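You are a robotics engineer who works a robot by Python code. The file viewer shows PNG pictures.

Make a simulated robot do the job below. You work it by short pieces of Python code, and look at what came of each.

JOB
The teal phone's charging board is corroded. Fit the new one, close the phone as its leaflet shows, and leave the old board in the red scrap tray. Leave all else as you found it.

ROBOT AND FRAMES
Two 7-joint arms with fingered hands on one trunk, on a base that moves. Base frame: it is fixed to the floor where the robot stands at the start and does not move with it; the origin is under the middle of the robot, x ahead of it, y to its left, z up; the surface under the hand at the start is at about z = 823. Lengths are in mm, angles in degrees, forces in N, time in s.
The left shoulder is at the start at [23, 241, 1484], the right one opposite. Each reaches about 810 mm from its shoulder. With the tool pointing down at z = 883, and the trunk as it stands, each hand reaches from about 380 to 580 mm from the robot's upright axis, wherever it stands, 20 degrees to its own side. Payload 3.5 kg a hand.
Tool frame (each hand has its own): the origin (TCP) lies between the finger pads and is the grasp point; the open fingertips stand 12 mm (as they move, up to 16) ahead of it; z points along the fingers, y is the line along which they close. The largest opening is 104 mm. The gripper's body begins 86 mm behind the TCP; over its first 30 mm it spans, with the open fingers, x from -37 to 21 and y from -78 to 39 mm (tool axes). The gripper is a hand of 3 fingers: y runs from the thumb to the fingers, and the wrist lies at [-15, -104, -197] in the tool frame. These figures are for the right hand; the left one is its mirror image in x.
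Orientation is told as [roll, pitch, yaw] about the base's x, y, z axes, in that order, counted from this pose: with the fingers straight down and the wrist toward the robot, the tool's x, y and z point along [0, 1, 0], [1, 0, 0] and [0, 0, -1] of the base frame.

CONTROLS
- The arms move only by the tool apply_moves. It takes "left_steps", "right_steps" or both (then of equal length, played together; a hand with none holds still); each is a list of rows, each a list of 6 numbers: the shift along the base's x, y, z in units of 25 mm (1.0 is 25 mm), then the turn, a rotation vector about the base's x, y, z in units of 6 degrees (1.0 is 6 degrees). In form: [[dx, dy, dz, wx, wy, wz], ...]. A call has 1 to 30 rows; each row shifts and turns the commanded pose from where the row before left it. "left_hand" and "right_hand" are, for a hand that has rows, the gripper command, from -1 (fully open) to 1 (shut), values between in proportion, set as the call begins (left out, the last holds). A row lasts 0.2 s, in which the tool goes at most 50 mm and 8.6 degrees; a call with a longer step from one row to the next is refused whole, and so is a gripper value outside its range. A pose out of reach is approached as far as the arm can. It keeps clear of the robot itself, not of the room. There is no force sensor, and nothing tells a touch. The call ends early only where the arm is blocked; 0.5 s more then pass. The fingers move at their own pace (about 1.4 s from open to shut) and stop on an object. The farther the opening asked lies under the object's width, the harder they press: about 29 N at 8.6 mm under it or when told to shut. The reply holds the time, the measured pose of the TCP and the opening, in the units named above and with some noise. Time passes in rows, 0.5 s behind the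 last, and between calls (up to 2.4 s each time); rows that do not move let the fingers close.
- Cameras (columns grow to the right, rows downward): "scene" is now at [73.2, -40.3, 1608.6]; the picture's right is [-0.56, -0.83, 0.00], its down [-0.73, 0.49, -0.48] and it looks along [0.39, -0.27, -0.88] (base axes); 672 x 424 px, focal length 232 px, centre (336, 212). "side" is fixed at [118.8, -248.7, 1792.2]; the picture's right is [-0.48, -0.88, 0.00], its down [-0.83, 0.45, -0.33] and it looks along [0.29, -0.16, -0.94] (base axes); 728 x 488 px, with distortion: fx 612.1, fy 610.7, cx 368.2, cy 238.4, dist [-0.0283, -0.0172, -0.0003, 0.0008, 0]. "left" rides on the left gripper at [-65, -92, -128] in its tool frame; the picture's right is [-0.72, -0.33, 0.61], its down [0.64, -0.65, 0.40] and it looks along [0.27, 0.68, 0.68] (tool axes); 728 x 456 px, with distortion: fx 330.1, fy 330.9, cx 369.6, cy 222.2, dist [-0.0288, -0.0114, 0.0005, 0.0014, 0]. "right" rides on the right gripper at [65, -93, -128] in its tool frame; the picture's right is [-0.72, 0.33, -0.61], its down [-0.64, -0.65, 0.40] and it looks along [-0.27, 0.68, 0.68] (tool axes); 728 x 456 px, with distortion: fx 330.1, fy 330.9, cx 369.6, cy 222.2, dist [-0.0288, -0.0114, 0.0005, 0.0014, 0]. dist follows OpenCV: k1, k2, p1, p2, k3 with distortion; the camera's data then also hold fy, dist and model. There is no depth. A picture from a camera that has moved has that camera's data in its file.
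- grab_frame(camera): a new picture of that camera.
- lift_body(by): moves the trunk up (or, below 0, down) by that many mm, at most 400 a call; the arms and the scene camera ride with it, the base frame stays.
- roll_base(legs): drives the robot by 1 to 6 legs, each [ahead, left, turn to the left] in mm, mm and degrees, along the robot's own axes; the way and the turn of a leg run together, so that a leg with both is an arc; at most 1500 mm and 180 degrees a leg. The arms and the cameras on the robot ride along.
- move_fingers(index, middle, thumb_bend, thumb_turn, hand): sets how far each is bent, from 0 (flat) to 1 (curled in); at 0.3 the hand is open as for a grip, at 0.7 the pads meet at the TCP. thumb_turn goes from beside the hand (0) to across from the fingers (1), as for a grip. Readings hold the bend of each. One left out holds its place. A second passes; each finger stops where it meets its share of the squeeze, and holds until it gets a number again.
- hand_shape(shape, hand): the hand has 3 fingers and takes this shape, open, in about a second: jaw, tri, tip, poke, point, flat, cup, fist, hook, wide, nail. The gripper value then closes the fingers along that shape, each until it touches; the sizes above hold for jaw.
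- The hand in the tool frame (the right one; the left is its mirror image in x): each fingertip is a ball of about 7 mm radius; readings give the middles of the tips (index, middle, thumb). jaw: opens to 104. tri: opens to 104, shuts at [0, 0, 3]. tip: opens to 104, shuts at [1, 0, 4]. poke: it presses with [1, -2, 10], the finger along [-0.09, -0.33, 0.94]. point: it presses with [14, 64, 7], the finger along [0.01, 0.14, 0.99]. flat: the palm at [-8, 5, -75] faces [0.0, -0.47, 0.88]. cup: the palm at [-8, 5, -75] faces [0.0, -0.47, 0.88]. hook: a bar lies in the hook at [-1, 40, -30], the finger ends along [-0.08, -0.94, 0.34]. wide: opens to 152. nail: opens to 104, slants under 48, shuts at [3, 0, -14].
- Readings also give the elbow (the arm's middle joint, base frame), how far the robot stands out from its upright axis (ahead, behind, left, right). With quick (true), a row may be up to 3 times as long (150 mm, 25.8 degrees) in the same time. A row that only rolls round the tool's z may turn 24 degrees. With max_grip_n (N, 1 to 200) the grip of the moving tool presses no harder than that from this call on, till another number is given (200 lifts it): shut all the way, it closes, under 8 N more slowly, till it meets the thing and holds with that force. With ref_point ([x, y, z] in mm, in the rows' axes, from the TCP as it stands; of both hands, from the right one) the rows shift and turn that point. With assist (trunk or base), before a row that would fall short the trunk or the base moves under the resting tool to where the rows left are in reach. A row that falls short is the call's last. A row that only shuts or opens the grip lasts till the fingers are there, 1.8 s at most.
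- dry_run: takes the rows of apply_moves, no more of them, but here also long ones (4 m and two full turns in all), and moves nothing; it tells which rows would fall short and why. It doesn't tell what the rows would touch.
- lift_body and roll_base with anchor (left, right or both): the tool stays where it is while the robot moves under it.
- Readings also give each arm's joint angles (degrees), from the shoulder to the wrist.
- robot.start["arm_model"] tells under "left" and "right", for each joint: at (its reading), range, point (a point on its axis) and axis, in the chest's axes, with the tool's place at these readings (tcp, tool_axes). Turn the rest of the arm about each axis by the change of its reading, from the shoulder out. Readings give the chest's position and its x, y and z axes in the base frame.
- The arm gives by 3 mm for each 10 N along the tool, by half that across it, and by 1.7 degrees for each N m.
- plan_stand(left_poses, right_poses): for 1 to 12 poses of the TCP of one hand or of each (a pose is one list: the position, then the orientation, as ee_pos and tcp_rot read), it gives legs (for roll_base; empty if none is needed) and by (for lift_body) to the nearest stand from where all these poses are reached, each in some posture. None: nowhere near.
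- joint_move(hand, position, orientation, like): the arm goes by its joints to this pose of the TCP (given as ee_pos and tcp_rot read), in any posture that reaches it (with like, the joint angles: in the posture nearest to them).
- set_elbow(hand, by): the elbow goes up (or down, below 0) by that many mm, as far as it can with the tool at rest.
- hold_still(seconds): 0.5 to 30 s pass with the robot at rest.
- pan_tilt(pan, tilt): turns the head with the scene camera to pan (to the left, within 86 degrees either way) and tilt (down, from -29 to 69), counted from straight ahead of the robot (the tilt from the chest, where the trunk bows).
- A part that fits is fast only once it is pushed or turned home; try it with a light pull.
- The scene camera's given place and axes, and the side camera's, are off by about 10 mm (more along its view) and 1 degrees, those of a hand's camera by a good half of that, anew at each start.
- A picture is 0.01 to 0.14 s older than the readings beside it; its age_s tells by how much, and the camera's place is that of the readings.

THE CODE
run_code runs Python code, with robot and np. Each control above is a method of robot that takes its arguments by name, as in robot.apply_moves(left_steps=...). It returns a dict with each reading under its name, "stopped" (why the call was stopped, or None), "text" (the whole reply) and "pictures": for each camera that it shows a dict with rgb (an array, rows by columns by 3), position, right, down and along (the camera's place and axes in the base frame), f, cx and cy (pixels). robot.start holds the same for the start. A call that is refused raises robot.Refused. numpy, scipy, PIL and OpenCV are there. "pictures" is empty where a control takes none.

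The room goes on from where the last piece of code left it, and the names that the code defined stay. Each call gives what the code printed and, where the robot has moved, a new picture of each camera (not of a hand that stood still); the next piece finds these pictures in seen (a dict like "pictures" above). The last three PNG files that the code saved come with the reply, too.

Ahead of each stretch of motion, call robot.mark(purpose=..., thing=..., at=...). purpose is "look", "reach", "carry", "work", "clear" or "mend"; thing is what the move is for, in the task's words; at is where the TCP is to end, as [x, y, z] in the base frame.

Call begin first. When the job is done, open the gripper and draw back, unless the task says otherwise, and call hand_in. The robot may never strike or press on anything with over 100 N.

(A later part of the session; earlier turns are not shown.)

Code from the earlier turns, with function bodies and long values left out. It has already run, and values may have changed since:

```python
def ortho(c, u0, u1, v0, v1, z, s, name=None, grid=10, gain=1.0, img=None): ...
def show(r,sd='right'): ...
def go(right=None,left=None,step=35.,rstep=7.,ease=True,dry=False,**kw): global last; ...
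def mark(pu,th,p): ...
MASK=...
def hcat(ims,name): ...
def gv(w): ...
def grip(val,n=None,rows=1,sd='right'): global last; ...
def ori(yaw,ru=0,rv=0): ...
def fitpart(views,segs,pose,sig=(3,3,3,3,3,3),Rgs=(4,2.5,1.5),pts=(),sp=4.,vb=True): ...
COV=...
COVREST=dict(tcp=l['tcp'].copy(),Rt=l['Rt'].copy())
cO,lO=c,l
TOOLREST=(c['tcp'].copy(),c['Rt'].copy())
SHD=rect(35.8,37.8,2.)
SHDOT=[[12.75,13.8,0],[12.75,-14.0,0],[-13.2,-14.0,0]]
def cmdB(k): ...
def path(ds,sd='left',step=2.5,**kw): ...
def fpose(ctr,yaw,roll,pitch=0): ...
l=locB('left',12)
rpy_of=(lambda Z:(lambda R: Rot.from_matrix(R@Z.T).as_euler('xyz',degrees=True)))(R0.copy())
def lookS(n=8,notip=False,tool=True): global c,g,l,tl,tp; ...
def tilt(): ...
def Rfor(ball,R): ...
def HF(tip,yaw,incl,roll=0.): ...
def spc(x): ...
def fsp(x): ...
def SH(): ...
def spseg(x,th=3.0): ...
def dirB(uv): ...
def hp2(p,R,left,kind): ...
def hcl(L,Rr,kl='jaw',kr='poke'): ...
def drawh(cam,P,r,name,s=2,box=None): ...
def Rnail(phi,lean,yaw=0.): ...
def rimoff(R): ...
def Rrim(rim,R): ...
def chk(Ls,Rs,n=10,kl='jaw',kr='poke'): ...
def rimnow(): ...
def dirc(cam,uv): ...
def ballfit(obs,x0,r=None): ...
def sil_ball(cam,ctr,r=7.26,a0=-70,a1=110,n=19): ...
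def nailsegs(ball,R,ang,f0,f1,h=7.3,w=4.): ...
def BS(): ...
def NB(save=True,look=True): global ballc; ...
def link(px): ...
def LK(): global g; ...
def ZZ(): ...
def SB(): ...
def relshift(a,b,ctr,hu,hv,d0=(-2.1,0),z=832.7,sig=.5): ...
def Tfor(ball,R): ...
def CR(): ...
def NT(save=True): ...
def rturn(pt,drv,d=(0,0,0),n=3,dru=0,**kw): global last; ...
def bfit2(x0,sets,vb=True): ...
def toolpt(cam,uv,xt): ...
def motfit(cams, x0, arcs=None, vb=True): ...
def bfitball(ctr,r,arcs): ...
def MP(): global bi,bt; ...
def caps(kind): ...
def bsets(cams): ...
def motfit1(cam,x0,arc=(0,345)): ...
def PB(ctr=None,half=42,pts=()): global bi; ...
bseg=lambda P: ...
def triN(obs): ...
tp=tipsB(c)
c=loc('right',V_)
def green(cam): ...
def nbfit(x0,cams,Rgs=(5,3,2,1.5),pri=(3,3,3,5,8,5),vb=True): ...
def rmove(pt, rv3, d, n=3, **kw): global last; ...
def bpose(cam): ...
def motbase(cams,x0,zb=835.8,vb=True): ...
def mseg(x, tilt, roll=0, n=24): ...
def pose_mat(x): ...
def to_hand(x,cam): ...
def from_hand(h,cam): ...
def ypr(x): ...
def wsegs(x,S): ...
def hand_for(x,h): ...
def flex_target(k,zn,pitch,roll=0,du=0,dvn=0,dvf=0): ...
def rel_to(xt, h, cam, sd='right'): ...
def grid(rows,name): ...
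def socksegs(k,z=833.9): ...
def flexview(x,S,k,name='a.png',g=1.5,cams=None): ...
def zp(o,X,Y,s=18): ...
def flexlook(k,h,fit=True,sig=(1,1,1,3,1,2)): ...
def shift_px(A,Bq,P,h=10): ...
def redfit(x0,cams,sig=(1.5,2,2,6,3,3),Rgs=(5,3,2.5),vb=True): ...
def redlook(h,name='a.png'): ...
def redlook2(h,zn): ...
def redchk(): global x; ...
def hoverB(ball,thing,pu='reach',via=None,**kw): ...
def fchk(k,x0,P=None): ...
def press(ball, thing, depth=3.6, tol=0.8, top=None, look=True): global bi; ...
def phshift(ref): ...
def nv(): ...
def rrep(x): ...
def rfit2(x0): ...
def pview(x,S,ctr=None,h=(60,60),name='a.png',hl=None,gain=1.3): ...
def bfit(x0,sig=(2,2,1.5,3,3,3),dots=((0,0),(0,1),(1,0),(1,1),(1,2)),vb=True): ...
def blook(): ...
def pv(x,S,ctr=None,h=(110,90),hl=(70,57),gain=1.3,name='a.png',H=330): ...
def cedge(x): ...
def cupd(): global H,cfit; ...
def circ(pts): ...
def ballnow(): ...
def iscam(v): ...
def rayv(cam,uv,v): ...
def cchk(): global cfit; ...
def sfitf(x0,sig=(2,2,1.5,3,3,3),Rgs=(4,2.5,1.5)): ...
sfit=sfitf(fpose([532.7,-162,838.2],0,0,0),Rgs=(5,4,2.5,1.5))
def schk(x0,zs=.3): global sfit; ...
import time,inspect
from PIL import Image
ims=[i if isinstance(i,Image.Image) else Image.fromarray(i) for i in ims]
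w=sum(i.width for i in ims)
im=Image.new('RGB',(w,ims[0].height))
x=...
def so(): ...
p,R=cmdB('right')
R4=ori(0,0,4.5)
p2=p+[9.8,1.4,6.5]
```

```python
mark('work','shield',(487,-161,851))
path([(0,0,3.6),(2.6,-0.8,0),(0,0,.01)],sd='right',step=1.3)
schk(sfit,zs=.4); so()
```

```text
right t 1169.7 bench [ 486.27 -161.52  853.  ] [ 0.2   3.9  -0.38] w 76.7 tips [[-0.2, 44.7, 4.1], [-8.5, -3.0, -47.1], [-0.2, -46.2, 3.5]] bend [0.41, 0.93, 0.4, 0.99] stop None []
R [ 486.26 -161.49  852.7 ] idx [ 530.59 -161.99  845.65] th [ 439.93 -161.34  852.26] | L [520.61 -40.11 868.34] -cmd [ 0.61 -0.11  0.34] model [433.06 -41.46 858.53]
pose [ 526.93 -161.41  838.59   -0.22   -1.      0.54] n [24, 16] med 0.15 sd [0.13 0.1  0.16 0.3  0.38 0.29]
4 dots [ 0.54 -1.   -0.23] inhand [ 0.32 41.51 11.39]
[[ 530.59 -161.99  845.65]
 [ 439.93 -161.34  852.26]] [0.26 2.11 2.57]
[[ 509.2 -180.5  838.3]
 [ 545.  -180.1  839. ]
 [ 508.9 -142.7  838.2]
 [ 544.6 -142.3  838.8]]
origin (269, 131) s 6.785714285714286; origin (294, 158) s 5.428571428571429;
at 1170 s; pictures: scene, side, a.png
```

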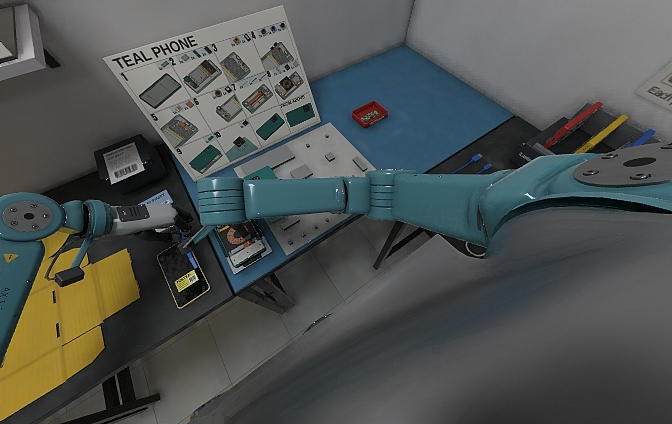

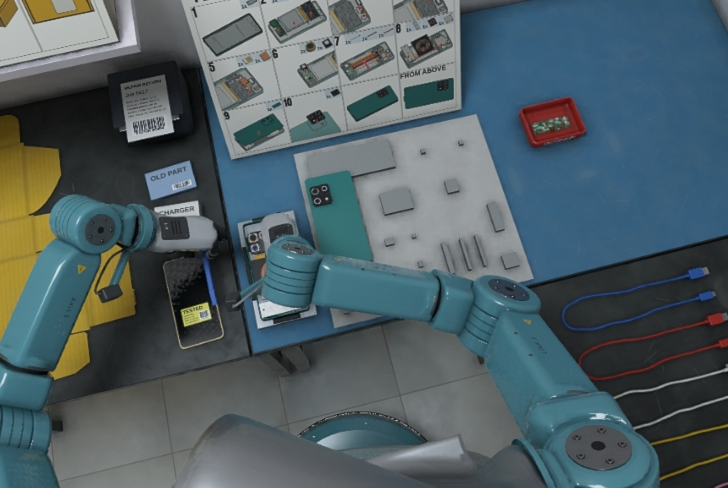

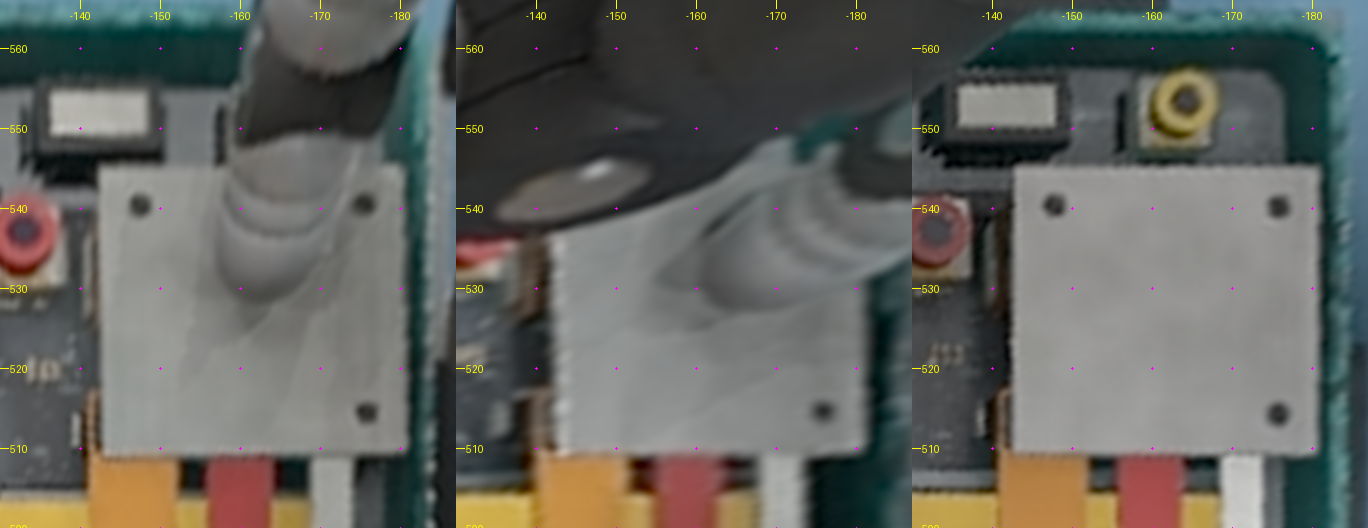

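```python
print(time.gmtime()[3:6])
print(COV); print(COVREST); print(TOOLREST)
R90=ori(90,0,0); print(R90.round(2))
go(right=[(np.array([486,-175,885.]),ori(10,0,0)),(np.array([530,-259,885.]),R90),(np.array([539,-260,838.]),R90),(np.array([520,-230,875.]),R90),(np.array([484,-143.4,845.]),R90)],dry=True)
```

```text
(16, 10, 59)
[((-83.8, -32, 0), (-83.8, -13, 0)), ((-83.8, 13, 0), (-83.8, 32, 0)), ((83.8, -32, 0), (83.8, 32, 0)), ((-76, -40.1, 0), (76, -40.1, 0)), ((-76, 40.1, 0), (76, 40.1, 0)), ((-86.8, -8, 0), (-86.8, 8, 0))]
{'tcp': array([ 540.22, -260.3 ,  838.41]), 'Rt': array([[ 1.  ,  0.01,  0.03],
       [ 0.01, -1.  , -0.01],
       [ 0.03,  0.01, -1.  ]])}
(array([ 393.96, -362.92,  817.89]), array([[ 0.,  1.,  0.],
       [ 1., -0., -0.],
       [-0.,  0., -1.]]))
[[-1.  0.  0.]
 [ 0.  1.  0.]
 [ 0.  0. -1.]]
20 every row is in reach
right fingertips at the last pose, as now bent (base frame): [[444.0, -217.0, 840.0], [440.0, -267.0, 891.0], [420.0, -305.0, 841.0]]
at 1170 s; pictures: scene, side
```

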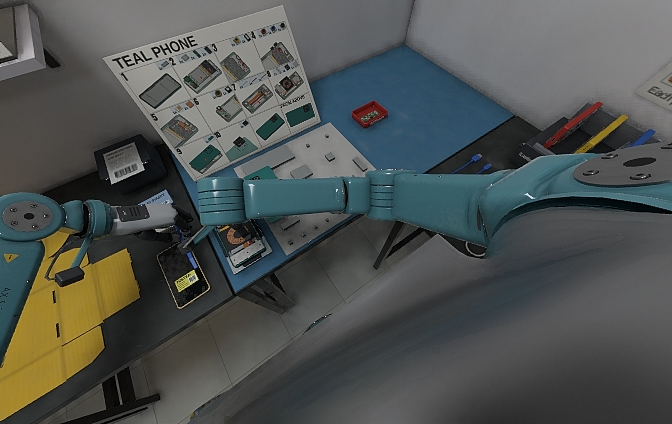

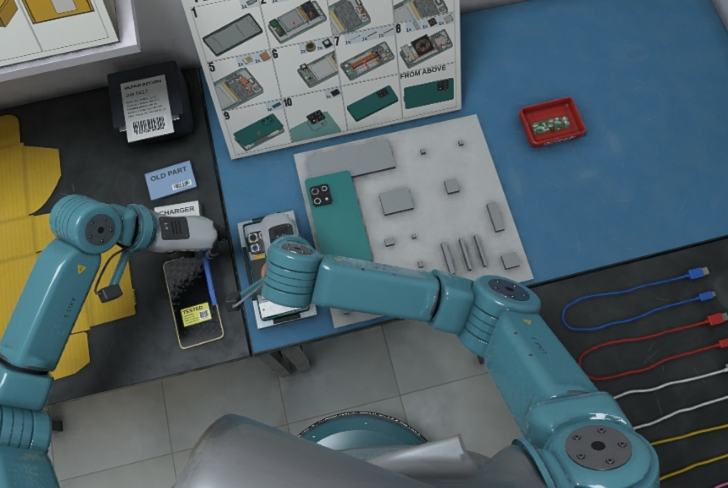

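```python
p,R=cmdB('right')
Lq=(np.array([520,-5,872.]),cmdB('left')[1])
print(hcl(Lq,(np.array([484,-143.4,845.]),R90),'jaw','jaw'),hcl(cmdB('left'),(np.array([484,-143.4,845.]),R90),'jaw','jaw'))
mark('reach','back cover',(539.3,-260,868))
go(right=[(p+[0,0,14],R),(np.array([495,-190,880.]),ori(20,0,0)),(np.array([539,-260,868.]),R90)],step=25.,rstep=8.)
r=robot.hand_shape(shape='jaw',hand='right'); last=r; show(r,'right')
go(right=[(np.array([539,-260,852.]),R90)],step=6.,right_hand=gv(93))
lookS(tool=False); print(tp)
cv=fitpart([(c,MASK['right']),(l,MASK['left'])],COV,fpose([534.2,-259.9,834.4],0,0,0),sig=(2,2,.7,.7,.7,2)); print(ypr(cv),rpy_of(c['Rt']),(c['tcp']-cmdB('right')[0]).round(2))
pv(cv,COV,h=(230,150),hl=(140,110),H=300)
```

```text
(60, array([507., -34., 914.]), array([ 496., -115.,  912.])) (25, array([507., -69., 910.]), array([ 496., -115.,  912.]))
right t 1172.9 bench [ 540.75 -256.03  866.9 ] [-0.1  -0.3  89.72] w 77.5 tips [[-0.2, 44.7, 4.1], [-8.5, -3.0, -47.1], [-0.2, -46.2, 3.5]] bend [0.4, 0.93, 0.4, 0.99] stop None []
right t 1173.8 bench [ 540.82 -255.91  867.  ] [ 0.   -0.3  89.62] w 96.4 tips [[5.8, 59.9, 2.8], [-10.6, 53.5, 5.8], [0.6, -60.5, 0.9]] bend [0.3, 0.35, 0.34, 0.97] stop None []
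right t 1174.9 bench [ 538.64 -256.28  851.3 ] [ 0.   -0.3  89.62] w 92.9 tips [[5.8, 54.0, 4.4], [-10.7, 54.3, 4.8], [-0.2, -54.7, 3.4]] bend [0.34, 0.34, 0.35, 0.97] stop None []
R [ 539.63 -256.91  852.05] idx [ 534.2  -202.85  847.88] th [ 539.47 -311.59  848.41] | L [520.99 -40.4  867.84] -cmd [ 0.99 -0.4  -0.16] model [433.44 -41.77 858.09]
[[ 534.2  -202.85  847.88]
 [ 550.7  -202.66  847.5 ]
 [ 539.47 -311.59  848.41]]
pose [ 534.8  -260.56  834.67   -0.08   -0.77   -0.43] n [83, 63] med 0.14 sd [0.04 0.04 0.04 0.06 0.05 0.04]
[-0.43 -0.77 -0.08] [-0.07 -0.25 89.62] [0.63 3.09 0.05]
origin (171, 28) s 2.727272727272727; origin (106, 131) s 2.0;
at 1175 s; pictures: scene, right, side, a.png
```

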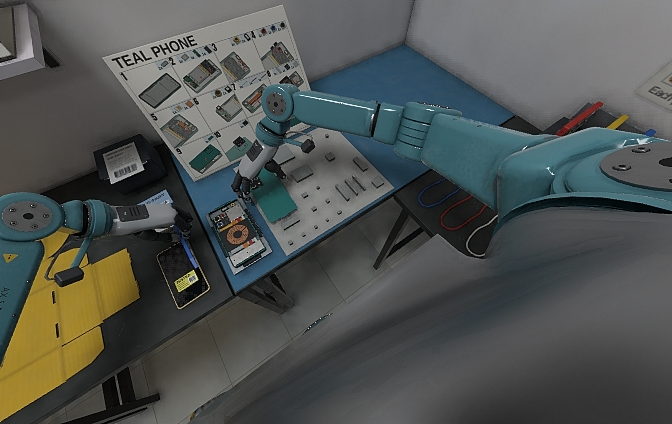

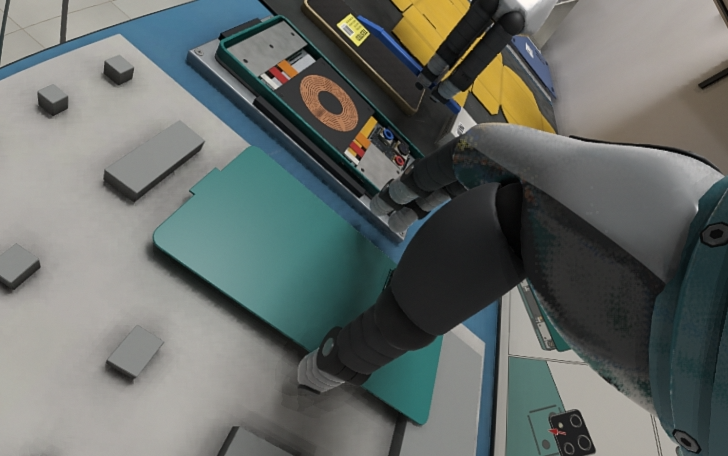

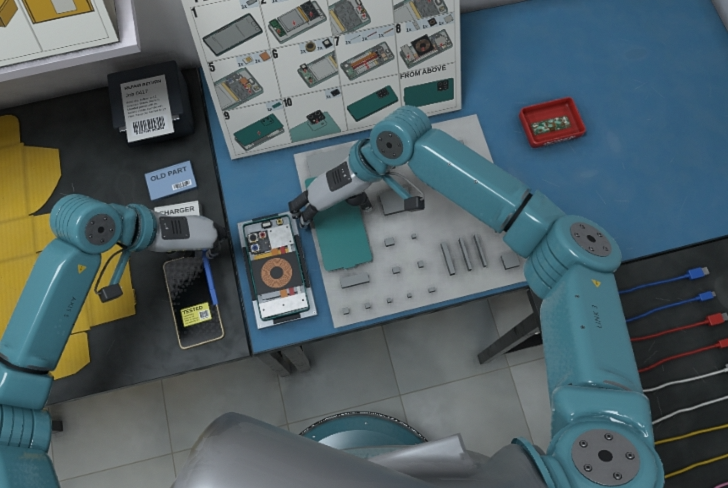

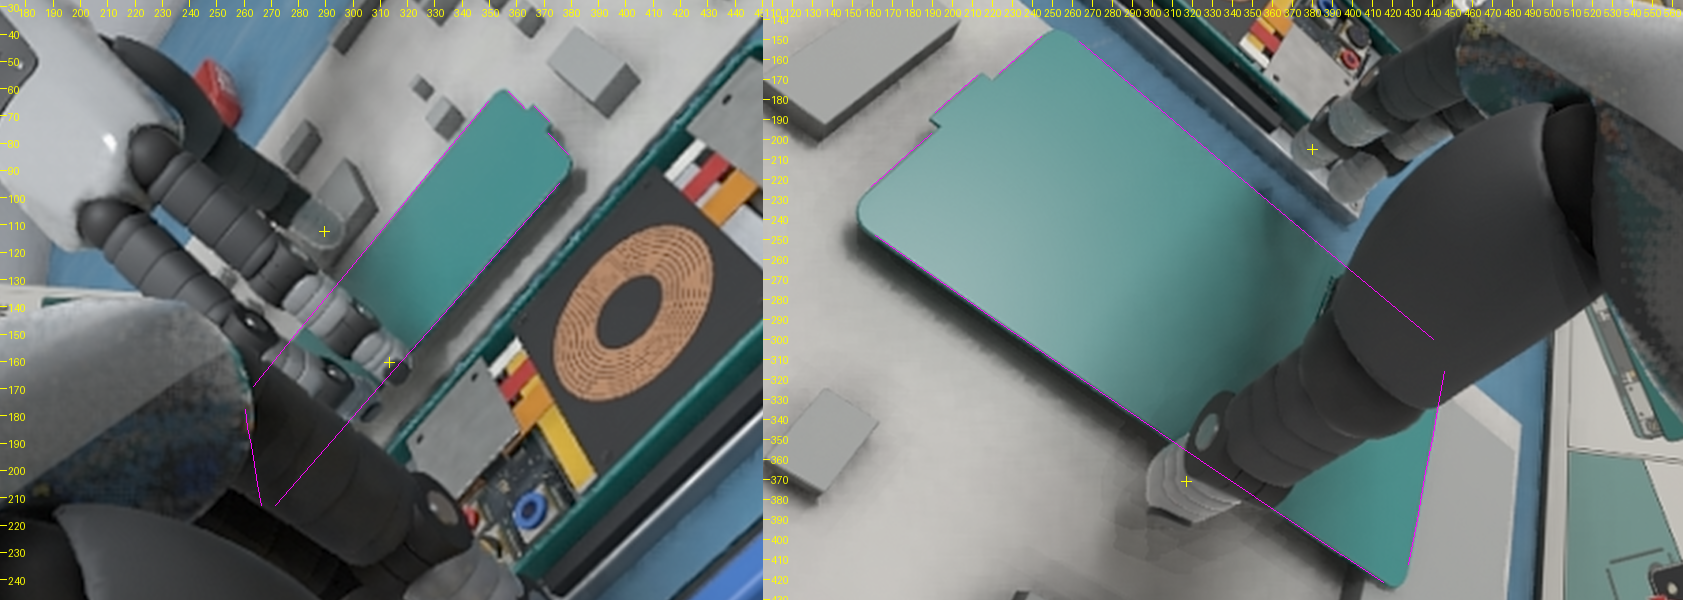

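```python
cE,lE=c,l
RIM=[((83.8,-32,0),(83.8,32,0)),((-83.8,-32,0),(-83.8,32,0)),((-76,-40.1,0),(76,-40.1,0)),((-76,40.1,0),(76,40.1,0))]
hcat([ortho(cm,385,572,-195,-92,840.3,4,None,gain=1.4) for cm in (c,l,lO,cO)],'b.png')
d=np.array([540.5,-260.5,838.0])-c['tcp']
mark('reach','back cover',(540.5,-260.5,838))
path([(d[0],d[1],-4),(0,0,d[2]+4)],sd='right',step=5.)
lookS(tool=False); print(tp)
d=np.array([540.5,-260.5,838.0])-c['tcp']; print(d)
if abs(d[2])>.5 or abs(d[1])>1: path([d*[0,1,1]],sd='right',step=3.)
grip(1,n=4,rows=8)
lookS(tool=False); print(tp)
cv=fitpart([(c,MASK['right']),(l,MASK['left'])],COV,cv,sig=(2,2,1,1,1,2)); print(ypr(cv),rpy_of(c['Rt']))
pv(cv,COV,h=(230,150),hl=(140,110),H=300)
```

```text
right t 1176.1 bench [ 539.74 -261.99  837.1 ] [ 0.   -0.3  89.62] w 92.9 tips [[5.8, 54.0, 4.4], [-10.7, 54.3, 4.8], [-0.2, -54.7, 3.4]] bend [0.34, 0.34, 0.35, 0.97] stop None []
R [ 540.08 -262.31  837.62] idx [ 534.69 -208.25  833.47] th [ 539.87 -316.99  833.97] | L [520.94 -40.42 867.86] -cmd [ 0.94 -0.42 -0.14] model [433.39 -41.78 858.11]
[[ 534.69 -208.25  833.47]
 [ 551.19 -208.07  833.08]
 [ 539.87 -316.99  833.97]]
[0.42 1.81 0.38]
right t 1176.6 bench [ 540.28 -258.95  836.8 ] [ 0.   -0.3  89.62] w 92.9 tips [[5.8, 54.0, 4.4], [-10.7, 54.3, 4.8], [-0.2, -54.7, 3.4]] bend [0.34, 0.34, 0.35, 0.97] stop None []
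right t 1179.2 bench [ 540.33 -259.14  837.  ] [ 0.   -0.2  89.62] w 78.8 tips [[5.1, 46.0, 3.9], [-11.6, 45.8, 4.3], [0.1, -45.8, 2.8]] bend [0.4, 0.4, 0.4, 0.99] stop None []
R [ 540.3  -259.88  837.64] idx [ 535.5  -213.84  833.91] th [ 539.9  -305.67  834.66] | L [521.   -40.38 867.87] -cmd [ 1.   -0.38 -0.13] model [433.44 -41.74 858.11]
[[ 535.5  -213.84  833.91]
 [ 552.2  -214.14  833.53]
 [ 539.9  -305.67  834.66]]
pose [ 535.   -259.53  834.81   -0.05   -0.78   -0.63] n [77, 61] med 0.11 sd [0.04 0.04 0.04 0.06 0.05 0.04]
[-0.63 -0.78 -0.05] [-0.06 -0.22 89.63]
origin (171, 28) s 2.727272727272727; origin (123, 117) s 2.0;
at 1179 s; pictures: scene, right, side, b.png, a.png
```

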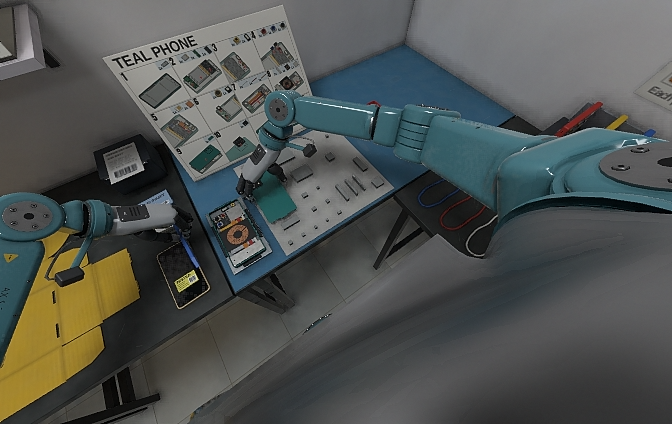

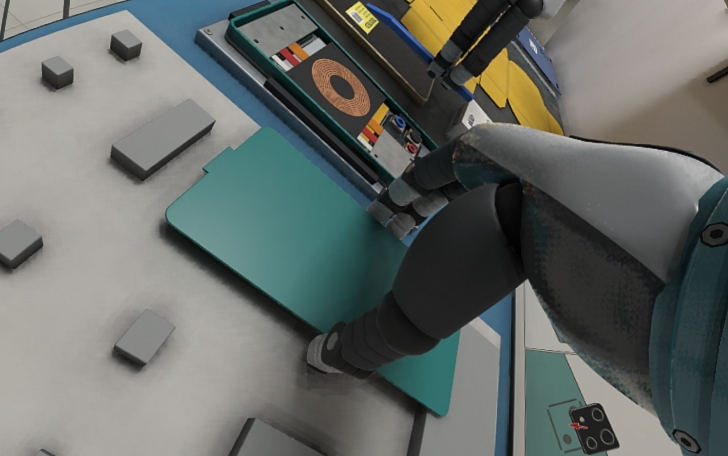

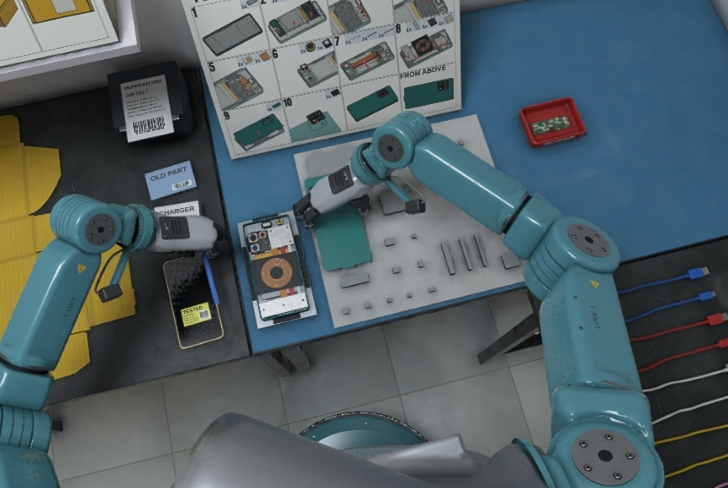

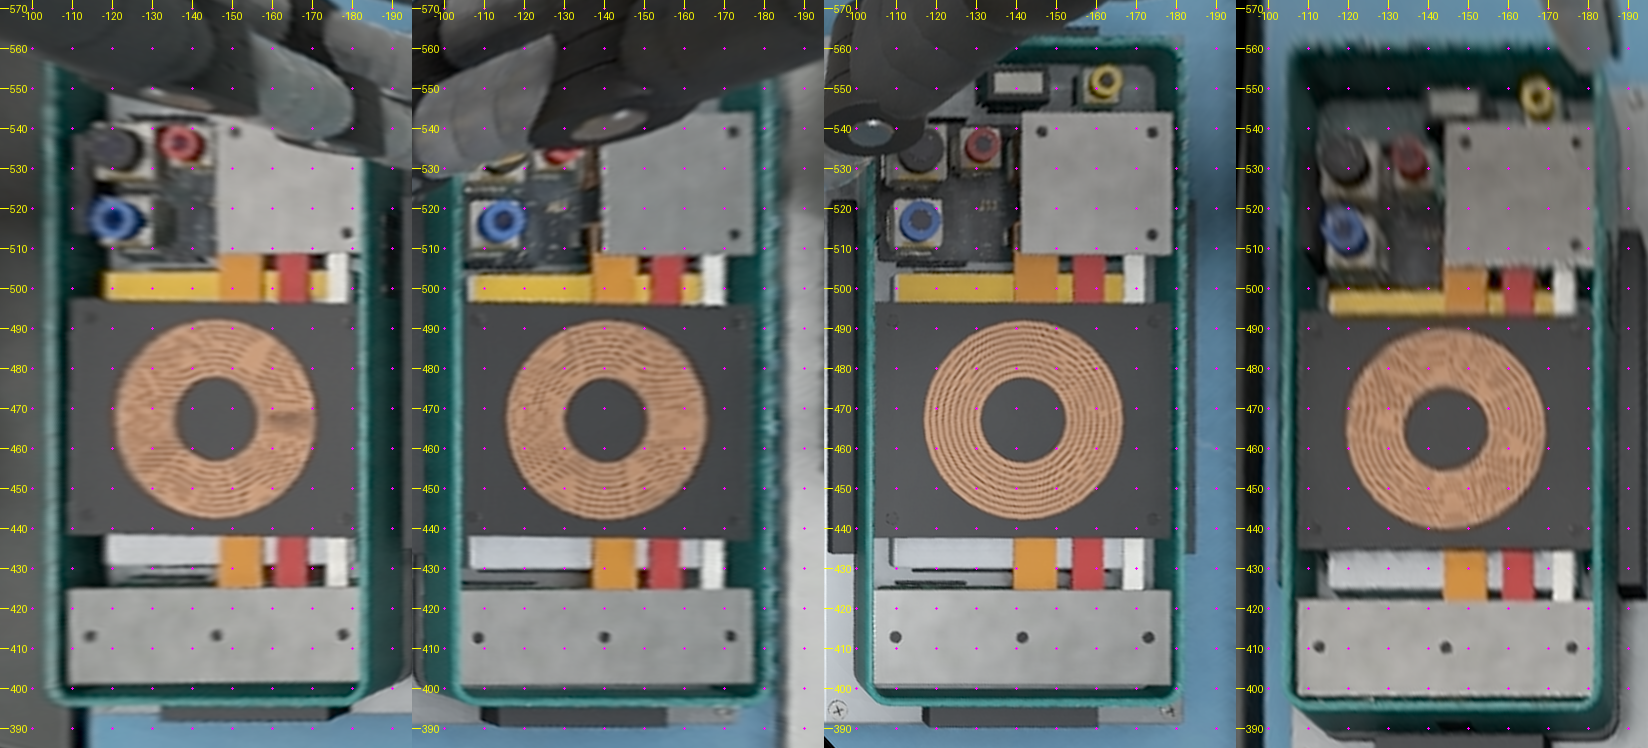

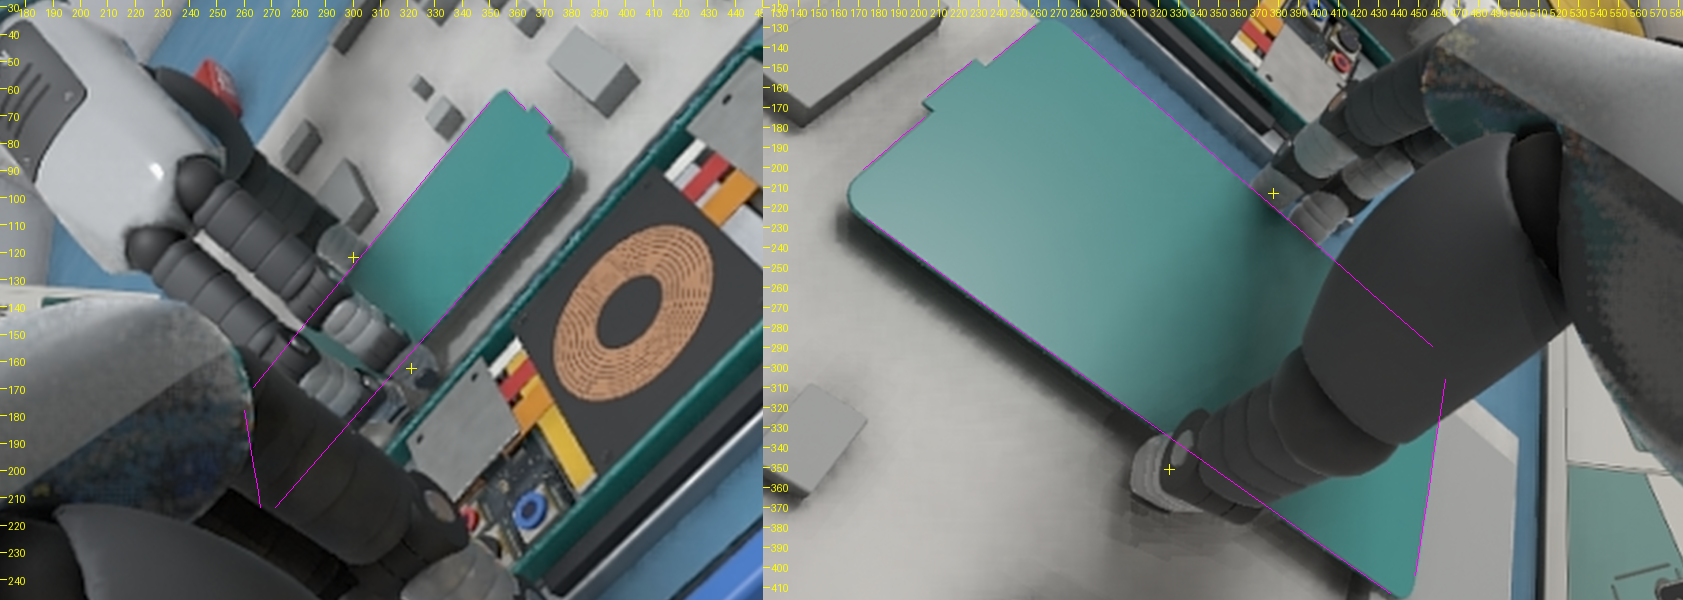

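```python
Hc=to_hand(cv,c); print(Hc[0])
mark('carry','back cover',(540,-260,862))
path([(0,0,4),(0,0,20)],sd='right',step=4.)
lookS(tool=False); print(tp)
cv=fitpart([(c,MASK['right']),(l,MASK['left'])],COV,from_hand(Hc,c),sig=(2,2,2,2,4,2),Rgs=(8,5,3,1.5)); print(ypr(cv),rpy_of(c['Rt']),to_hand(cv,c)[0])
pv(cv,COV,h=(230,150),hl=(140,110),H=300)
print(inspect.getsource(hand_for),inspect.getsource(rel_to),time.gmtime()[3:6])
```

```text
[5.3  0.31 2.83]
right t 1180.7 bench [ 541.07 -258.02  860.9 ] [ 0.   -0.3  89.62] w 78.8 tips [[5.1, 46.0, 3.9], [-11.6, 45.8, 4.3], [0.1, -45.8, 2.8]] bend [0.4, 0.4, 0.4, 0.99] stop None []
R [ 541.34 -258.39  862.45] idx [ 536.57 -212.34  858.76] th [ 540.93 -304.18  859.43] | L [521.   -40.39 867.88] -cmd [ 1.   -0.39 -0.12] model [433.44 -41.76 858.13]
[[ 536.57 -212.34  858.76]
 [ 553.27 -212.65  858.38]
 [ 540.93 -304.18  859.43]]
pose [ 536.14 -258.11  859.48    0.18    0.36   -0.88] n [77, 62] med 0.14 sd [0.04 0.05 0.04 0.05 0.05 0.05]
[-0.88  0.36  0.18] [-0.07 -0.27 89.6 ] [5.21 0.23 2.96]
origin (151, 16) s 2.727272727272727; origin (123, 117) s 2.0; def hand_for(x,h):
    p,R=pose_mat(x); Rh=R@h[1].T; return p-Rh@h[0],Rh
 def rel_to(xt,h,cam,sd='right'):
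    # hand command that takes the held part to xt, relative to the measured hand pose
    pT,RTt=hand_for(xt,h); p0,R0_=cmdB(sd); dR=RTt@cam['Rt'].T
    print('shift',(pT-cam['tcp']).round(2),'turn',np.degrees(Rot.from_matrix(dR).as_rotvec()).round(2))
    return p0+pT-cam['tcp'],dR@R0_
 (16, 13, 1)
at 1181 s; pictures: scene, right, side, a.png
```

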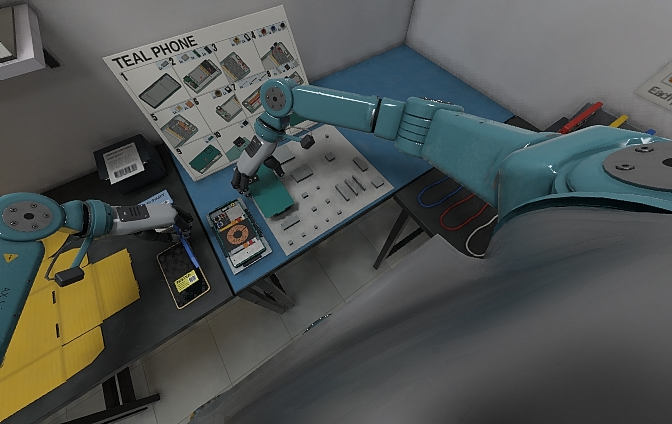

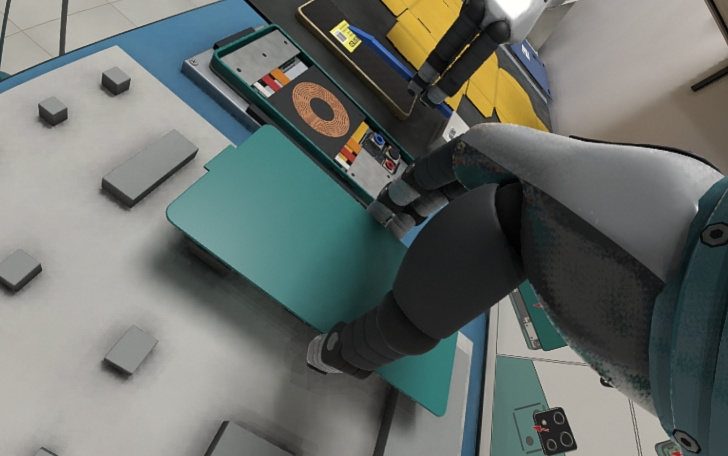

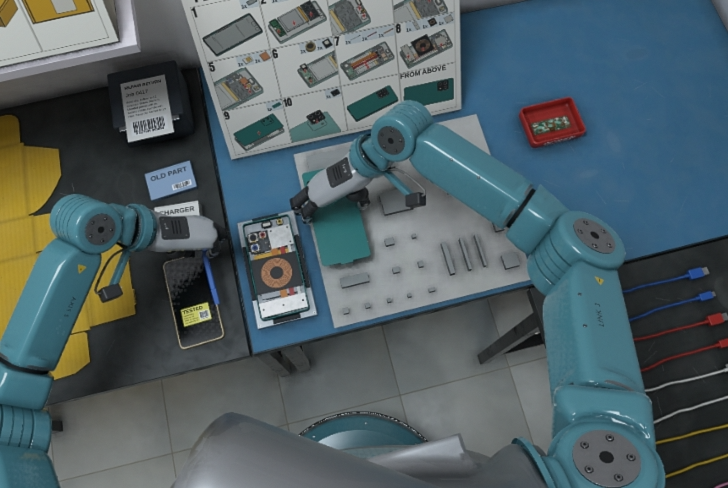

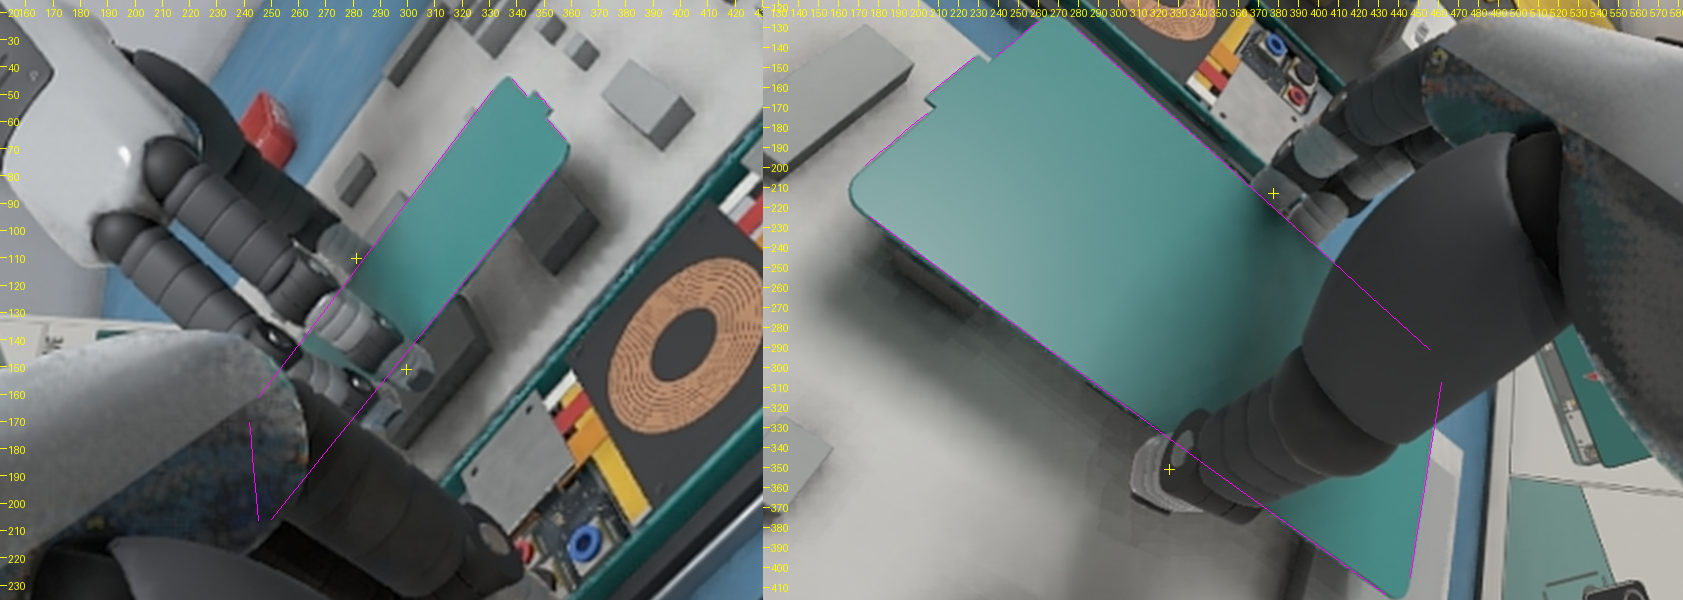

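```python
Hc=to_hand(cv,c)
CSEAT=fpose([479.2,-143.5,841.8],0,0,0)
def cchk(x0=None,**kw):
    global cv
    lookS(tool=False)
    cv=fitpart([(c,MASK['right']),(l,MASK['left'])],COV,from_hand(Hc,c) if x0 is None else x0,sig=kw.get('sig',(1,1,1,1,2,1)),Rgs=kw.get('Rgs',(3,2,1.5))); print(ypr(cv),'inhand',to_hand(cv,c)[0].round(2),'R-cmd',(c['tcp']-cmdB('right')[0]).round(2))
    pv(cv,COV,h=(260,170),hl=(240,200),H=270)
xt=CSEAT.copy(); xt[2]+=6.5
p,R=rel_to(xt,Hc,c)
mark('carry','back cover',p)
go(right=[(p+[6,-12,13],R),(p+[0,0,4],R),(p,R)],step=12.)
cchk()
```

```text
shift [-56.96 114.7  -11.15] turn [-0.18 -0.36  0.88]
right t 1183.8 bench [ 483.14 -144.97  850.5 ] [-0.2   0.1  90.62] w 77.2 tips [[5.1, 46.0, 3.9], [-11.6, 45.8, 4.3], [-1.0, -46.1, 2.8]] bend [0.4, 0.4, 0.41, 0.99] stop None []
R [ 483.28 -144.45  851.48] idx [477.77 -98.51 847.49] th [ 484.73 -190.54  848.75] | L [521.06 -40.15 868.03] -cmd [ 1.06 -0.15  0.03] model [433.51 -41.51 858.26]
pose [ 478.59 -144.39  848.68   -0.5     0.25    0.77] n [77, 65] med 0.17 sd [0.04 0.04 0.03 0.05 0.04 0.04]
[ 0.76  0.26 -0.5 ] inhand [4.7  0.11 2.77] R-cmd [0.37 2.63 0.3 ]
origin (140, -55) s 1.35; origin (94, 98) s 1.588235294117647;
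at 1184 s; pictures: scene, right, side, a.png
```

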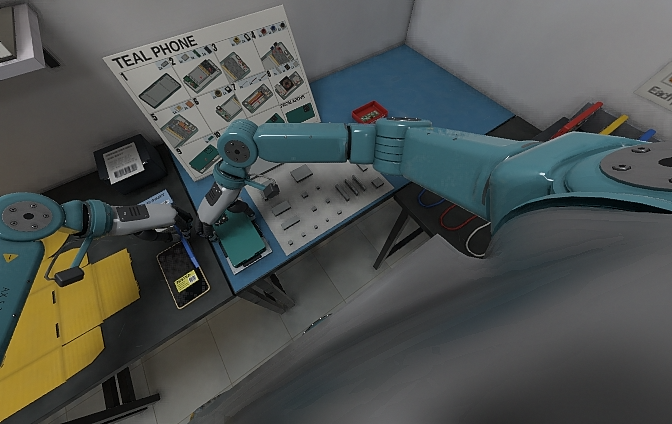

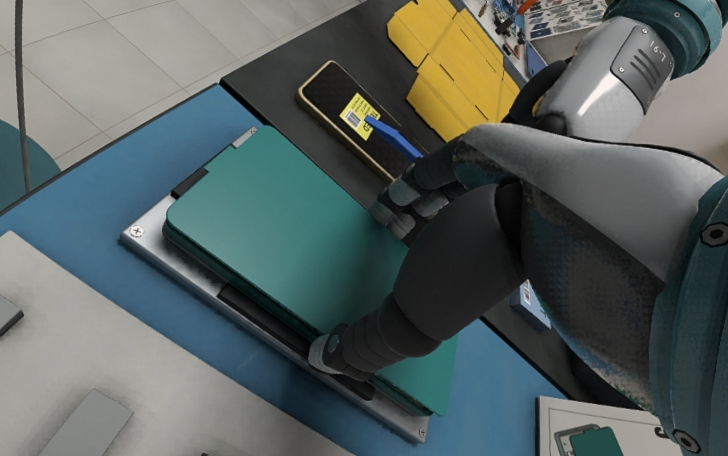

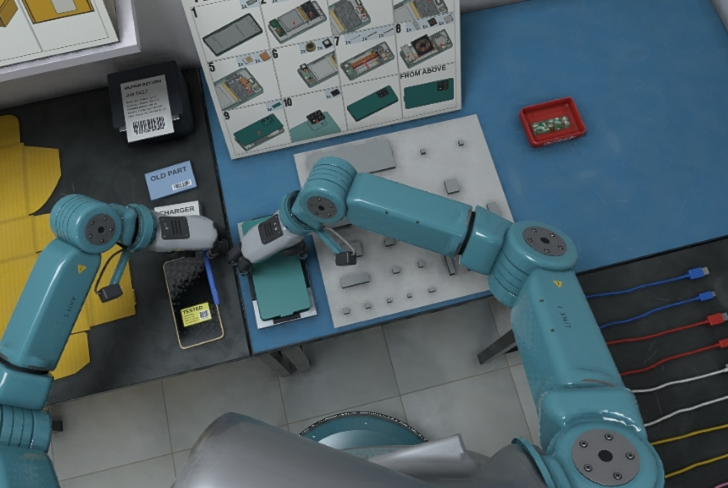

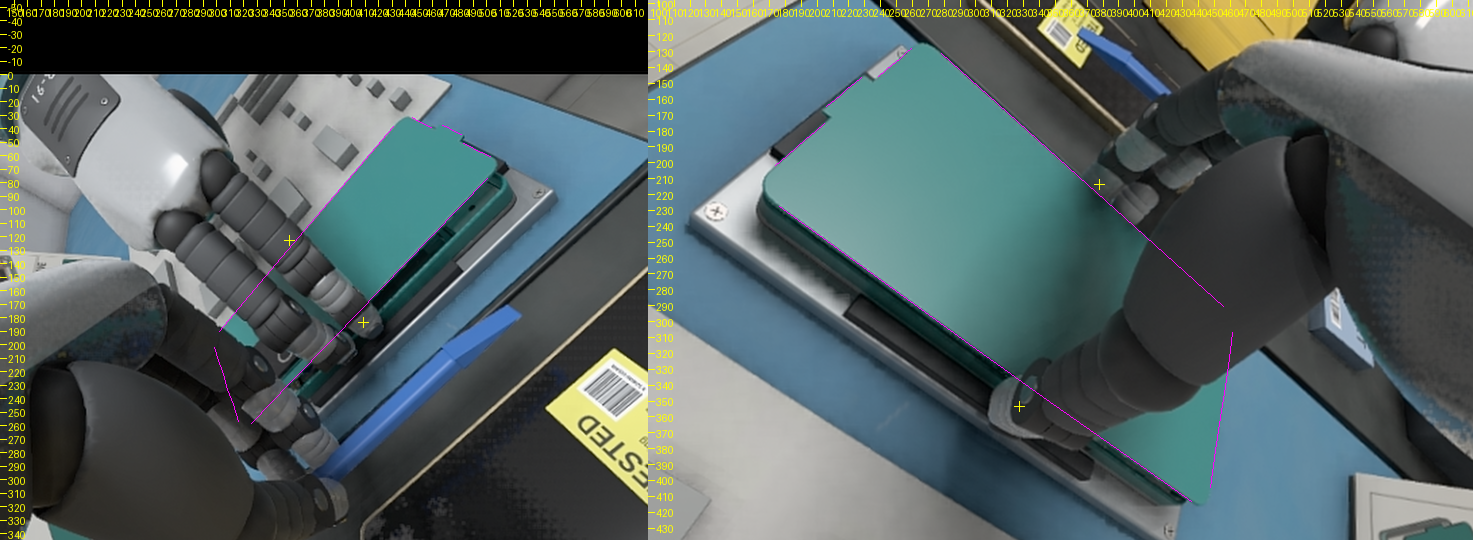

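```python
Hc=to_hand(cv,c)
xt=CSEAT.copy(); xt[2]+=2.0
p,R=rel_to(xt,Hc,c)
mark('carry','back cover',p)
go(right=[(p+[0,0,2.5],R),(p,R)],step=2.,rstep=1.,ease=False)
cchk()
```

```text
shift [ 0.59  0.8  -4.86] turn [ 0.5  -0.25 -0.77]
right t 1184.7 bench [ 483.54 -142.59  845.5 ] [-0.4  -0.3  89.62] w 77.4 tips [[5.1, 46.0, 3.9], [-11.6, 45.8, 4.3], [-1.0, -46.1, 2.8]] bend [0.4, 0.4, 0.41, 0.99] stop None []
R [ 484.79 -142.89  846.24] idx [480.06 -96.83 842.51] th [ 485.48 -188.98  843.23] | L [520.97 -40.24 867.9 ] -cmd [ 0.97 -0.24 -0.1 ] model [433.42 -41.6  858.14]
pose [ 480.02 -142.67  843.46   -0.05   -0.12   -0.2 ] n [77, 69] med 0.09 sd [0.04 0.03 0.03 0.05 0.04 0.03]
[-0.2  -0.12 -0.05] inhand [4.79 0.17 2.73] R-cmd [ 1.28  3.39 -0.07]
origin (144, -48) s 1.35; origin (94, 98) s 1.588235294117647;
at 1185 s; pictures: scene, right, side, a.png
```

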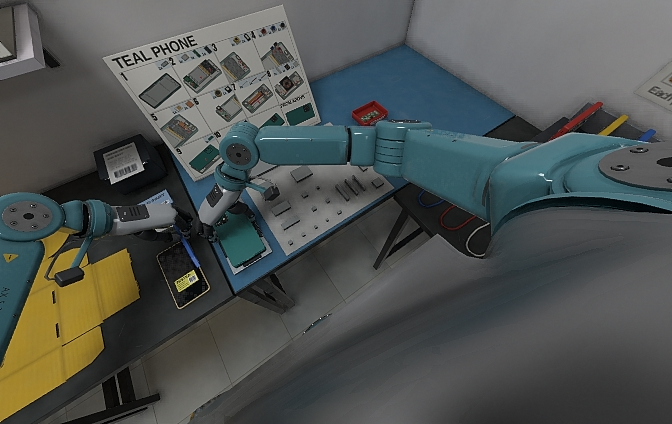

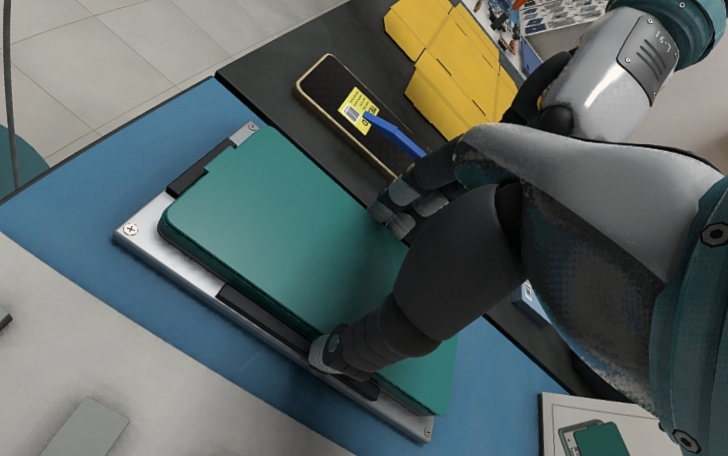

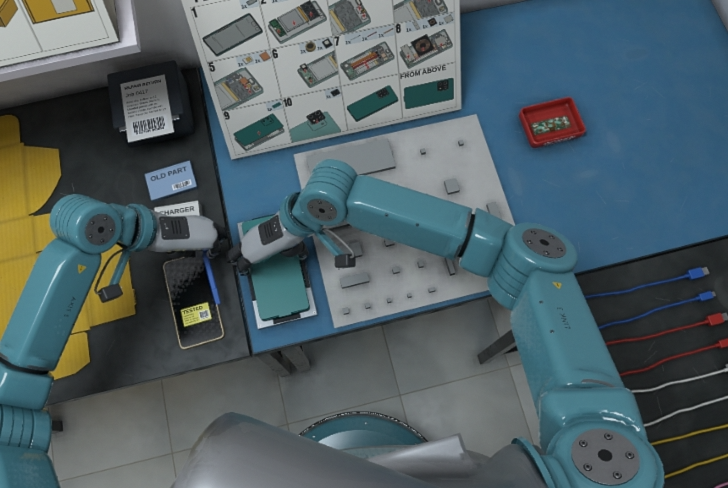

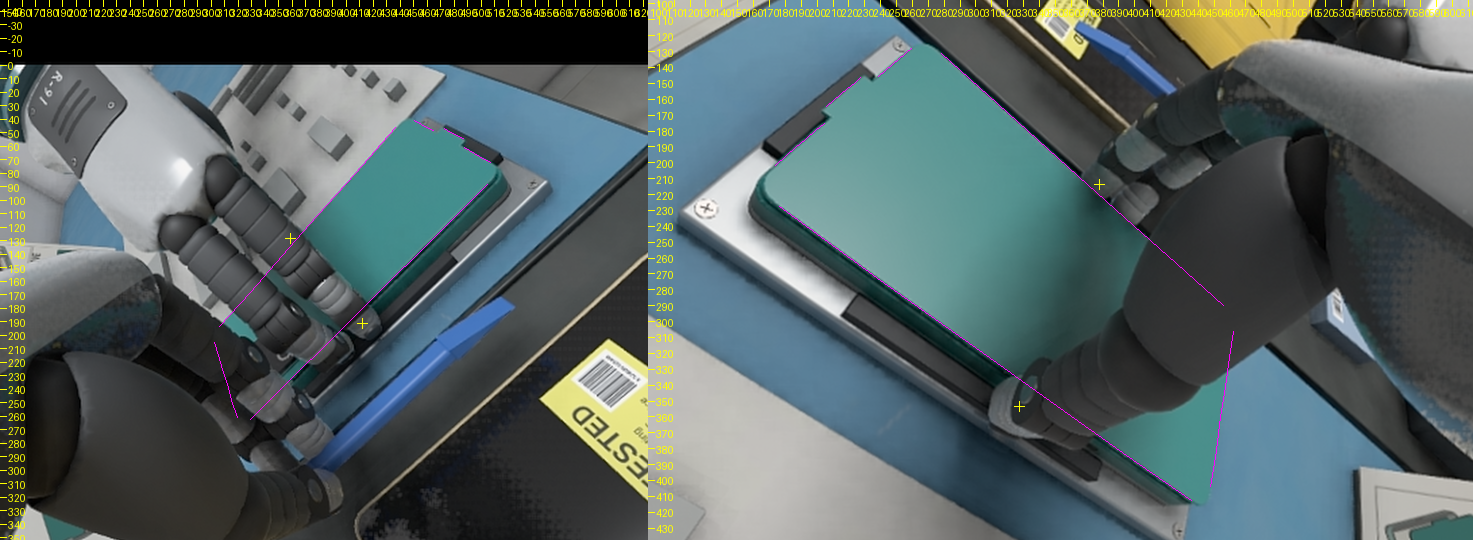

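```python
Hc=to_hand(cv,c)
mark('carry','back cover',(484,-143.7,844.4))
path([(-0.7,-0.7,-0.5),(0,0,-1.4)],sd='right',step=1.)
cchk()
```

```text
right t 1185.6 bench [ 484.13 -143.26  844.7 ] [-0.6  -0.5  89.62] w 75.5 tips [[5.1, 46.0, 3.9], [-11.6, 45.8, 4.3], [-0.1, -44.7, 3.0]] bend [0.4, 0.4, 0.42, 0.99] stop None []
R [ 484.26 -143.23  845.34] idx [479.57 -97.16 841.74] th [ 484.05 -187.9   841.99] | L [520.9  -40.04 868.05] -cmd [ 0.9  -0.04  0.05] model [433.35 -41.41 858.26]
pose [ 479.22 -142.73  842.82   -0.12   -0.26   -0.67] n [77, 68] med 0.07 sd [0.04 0.03 0.03 0.05 0.04 0.03]
[-0.67 -0.26 -0.12] inhand [5.07 0.44 2.46] R-cmd [1.46 3.75 0.92]
origin (145, -48) s 1.35; origin (94, 97) s 1.588235294117647;
at 1186 s; pictures: scene, side, a.png
```

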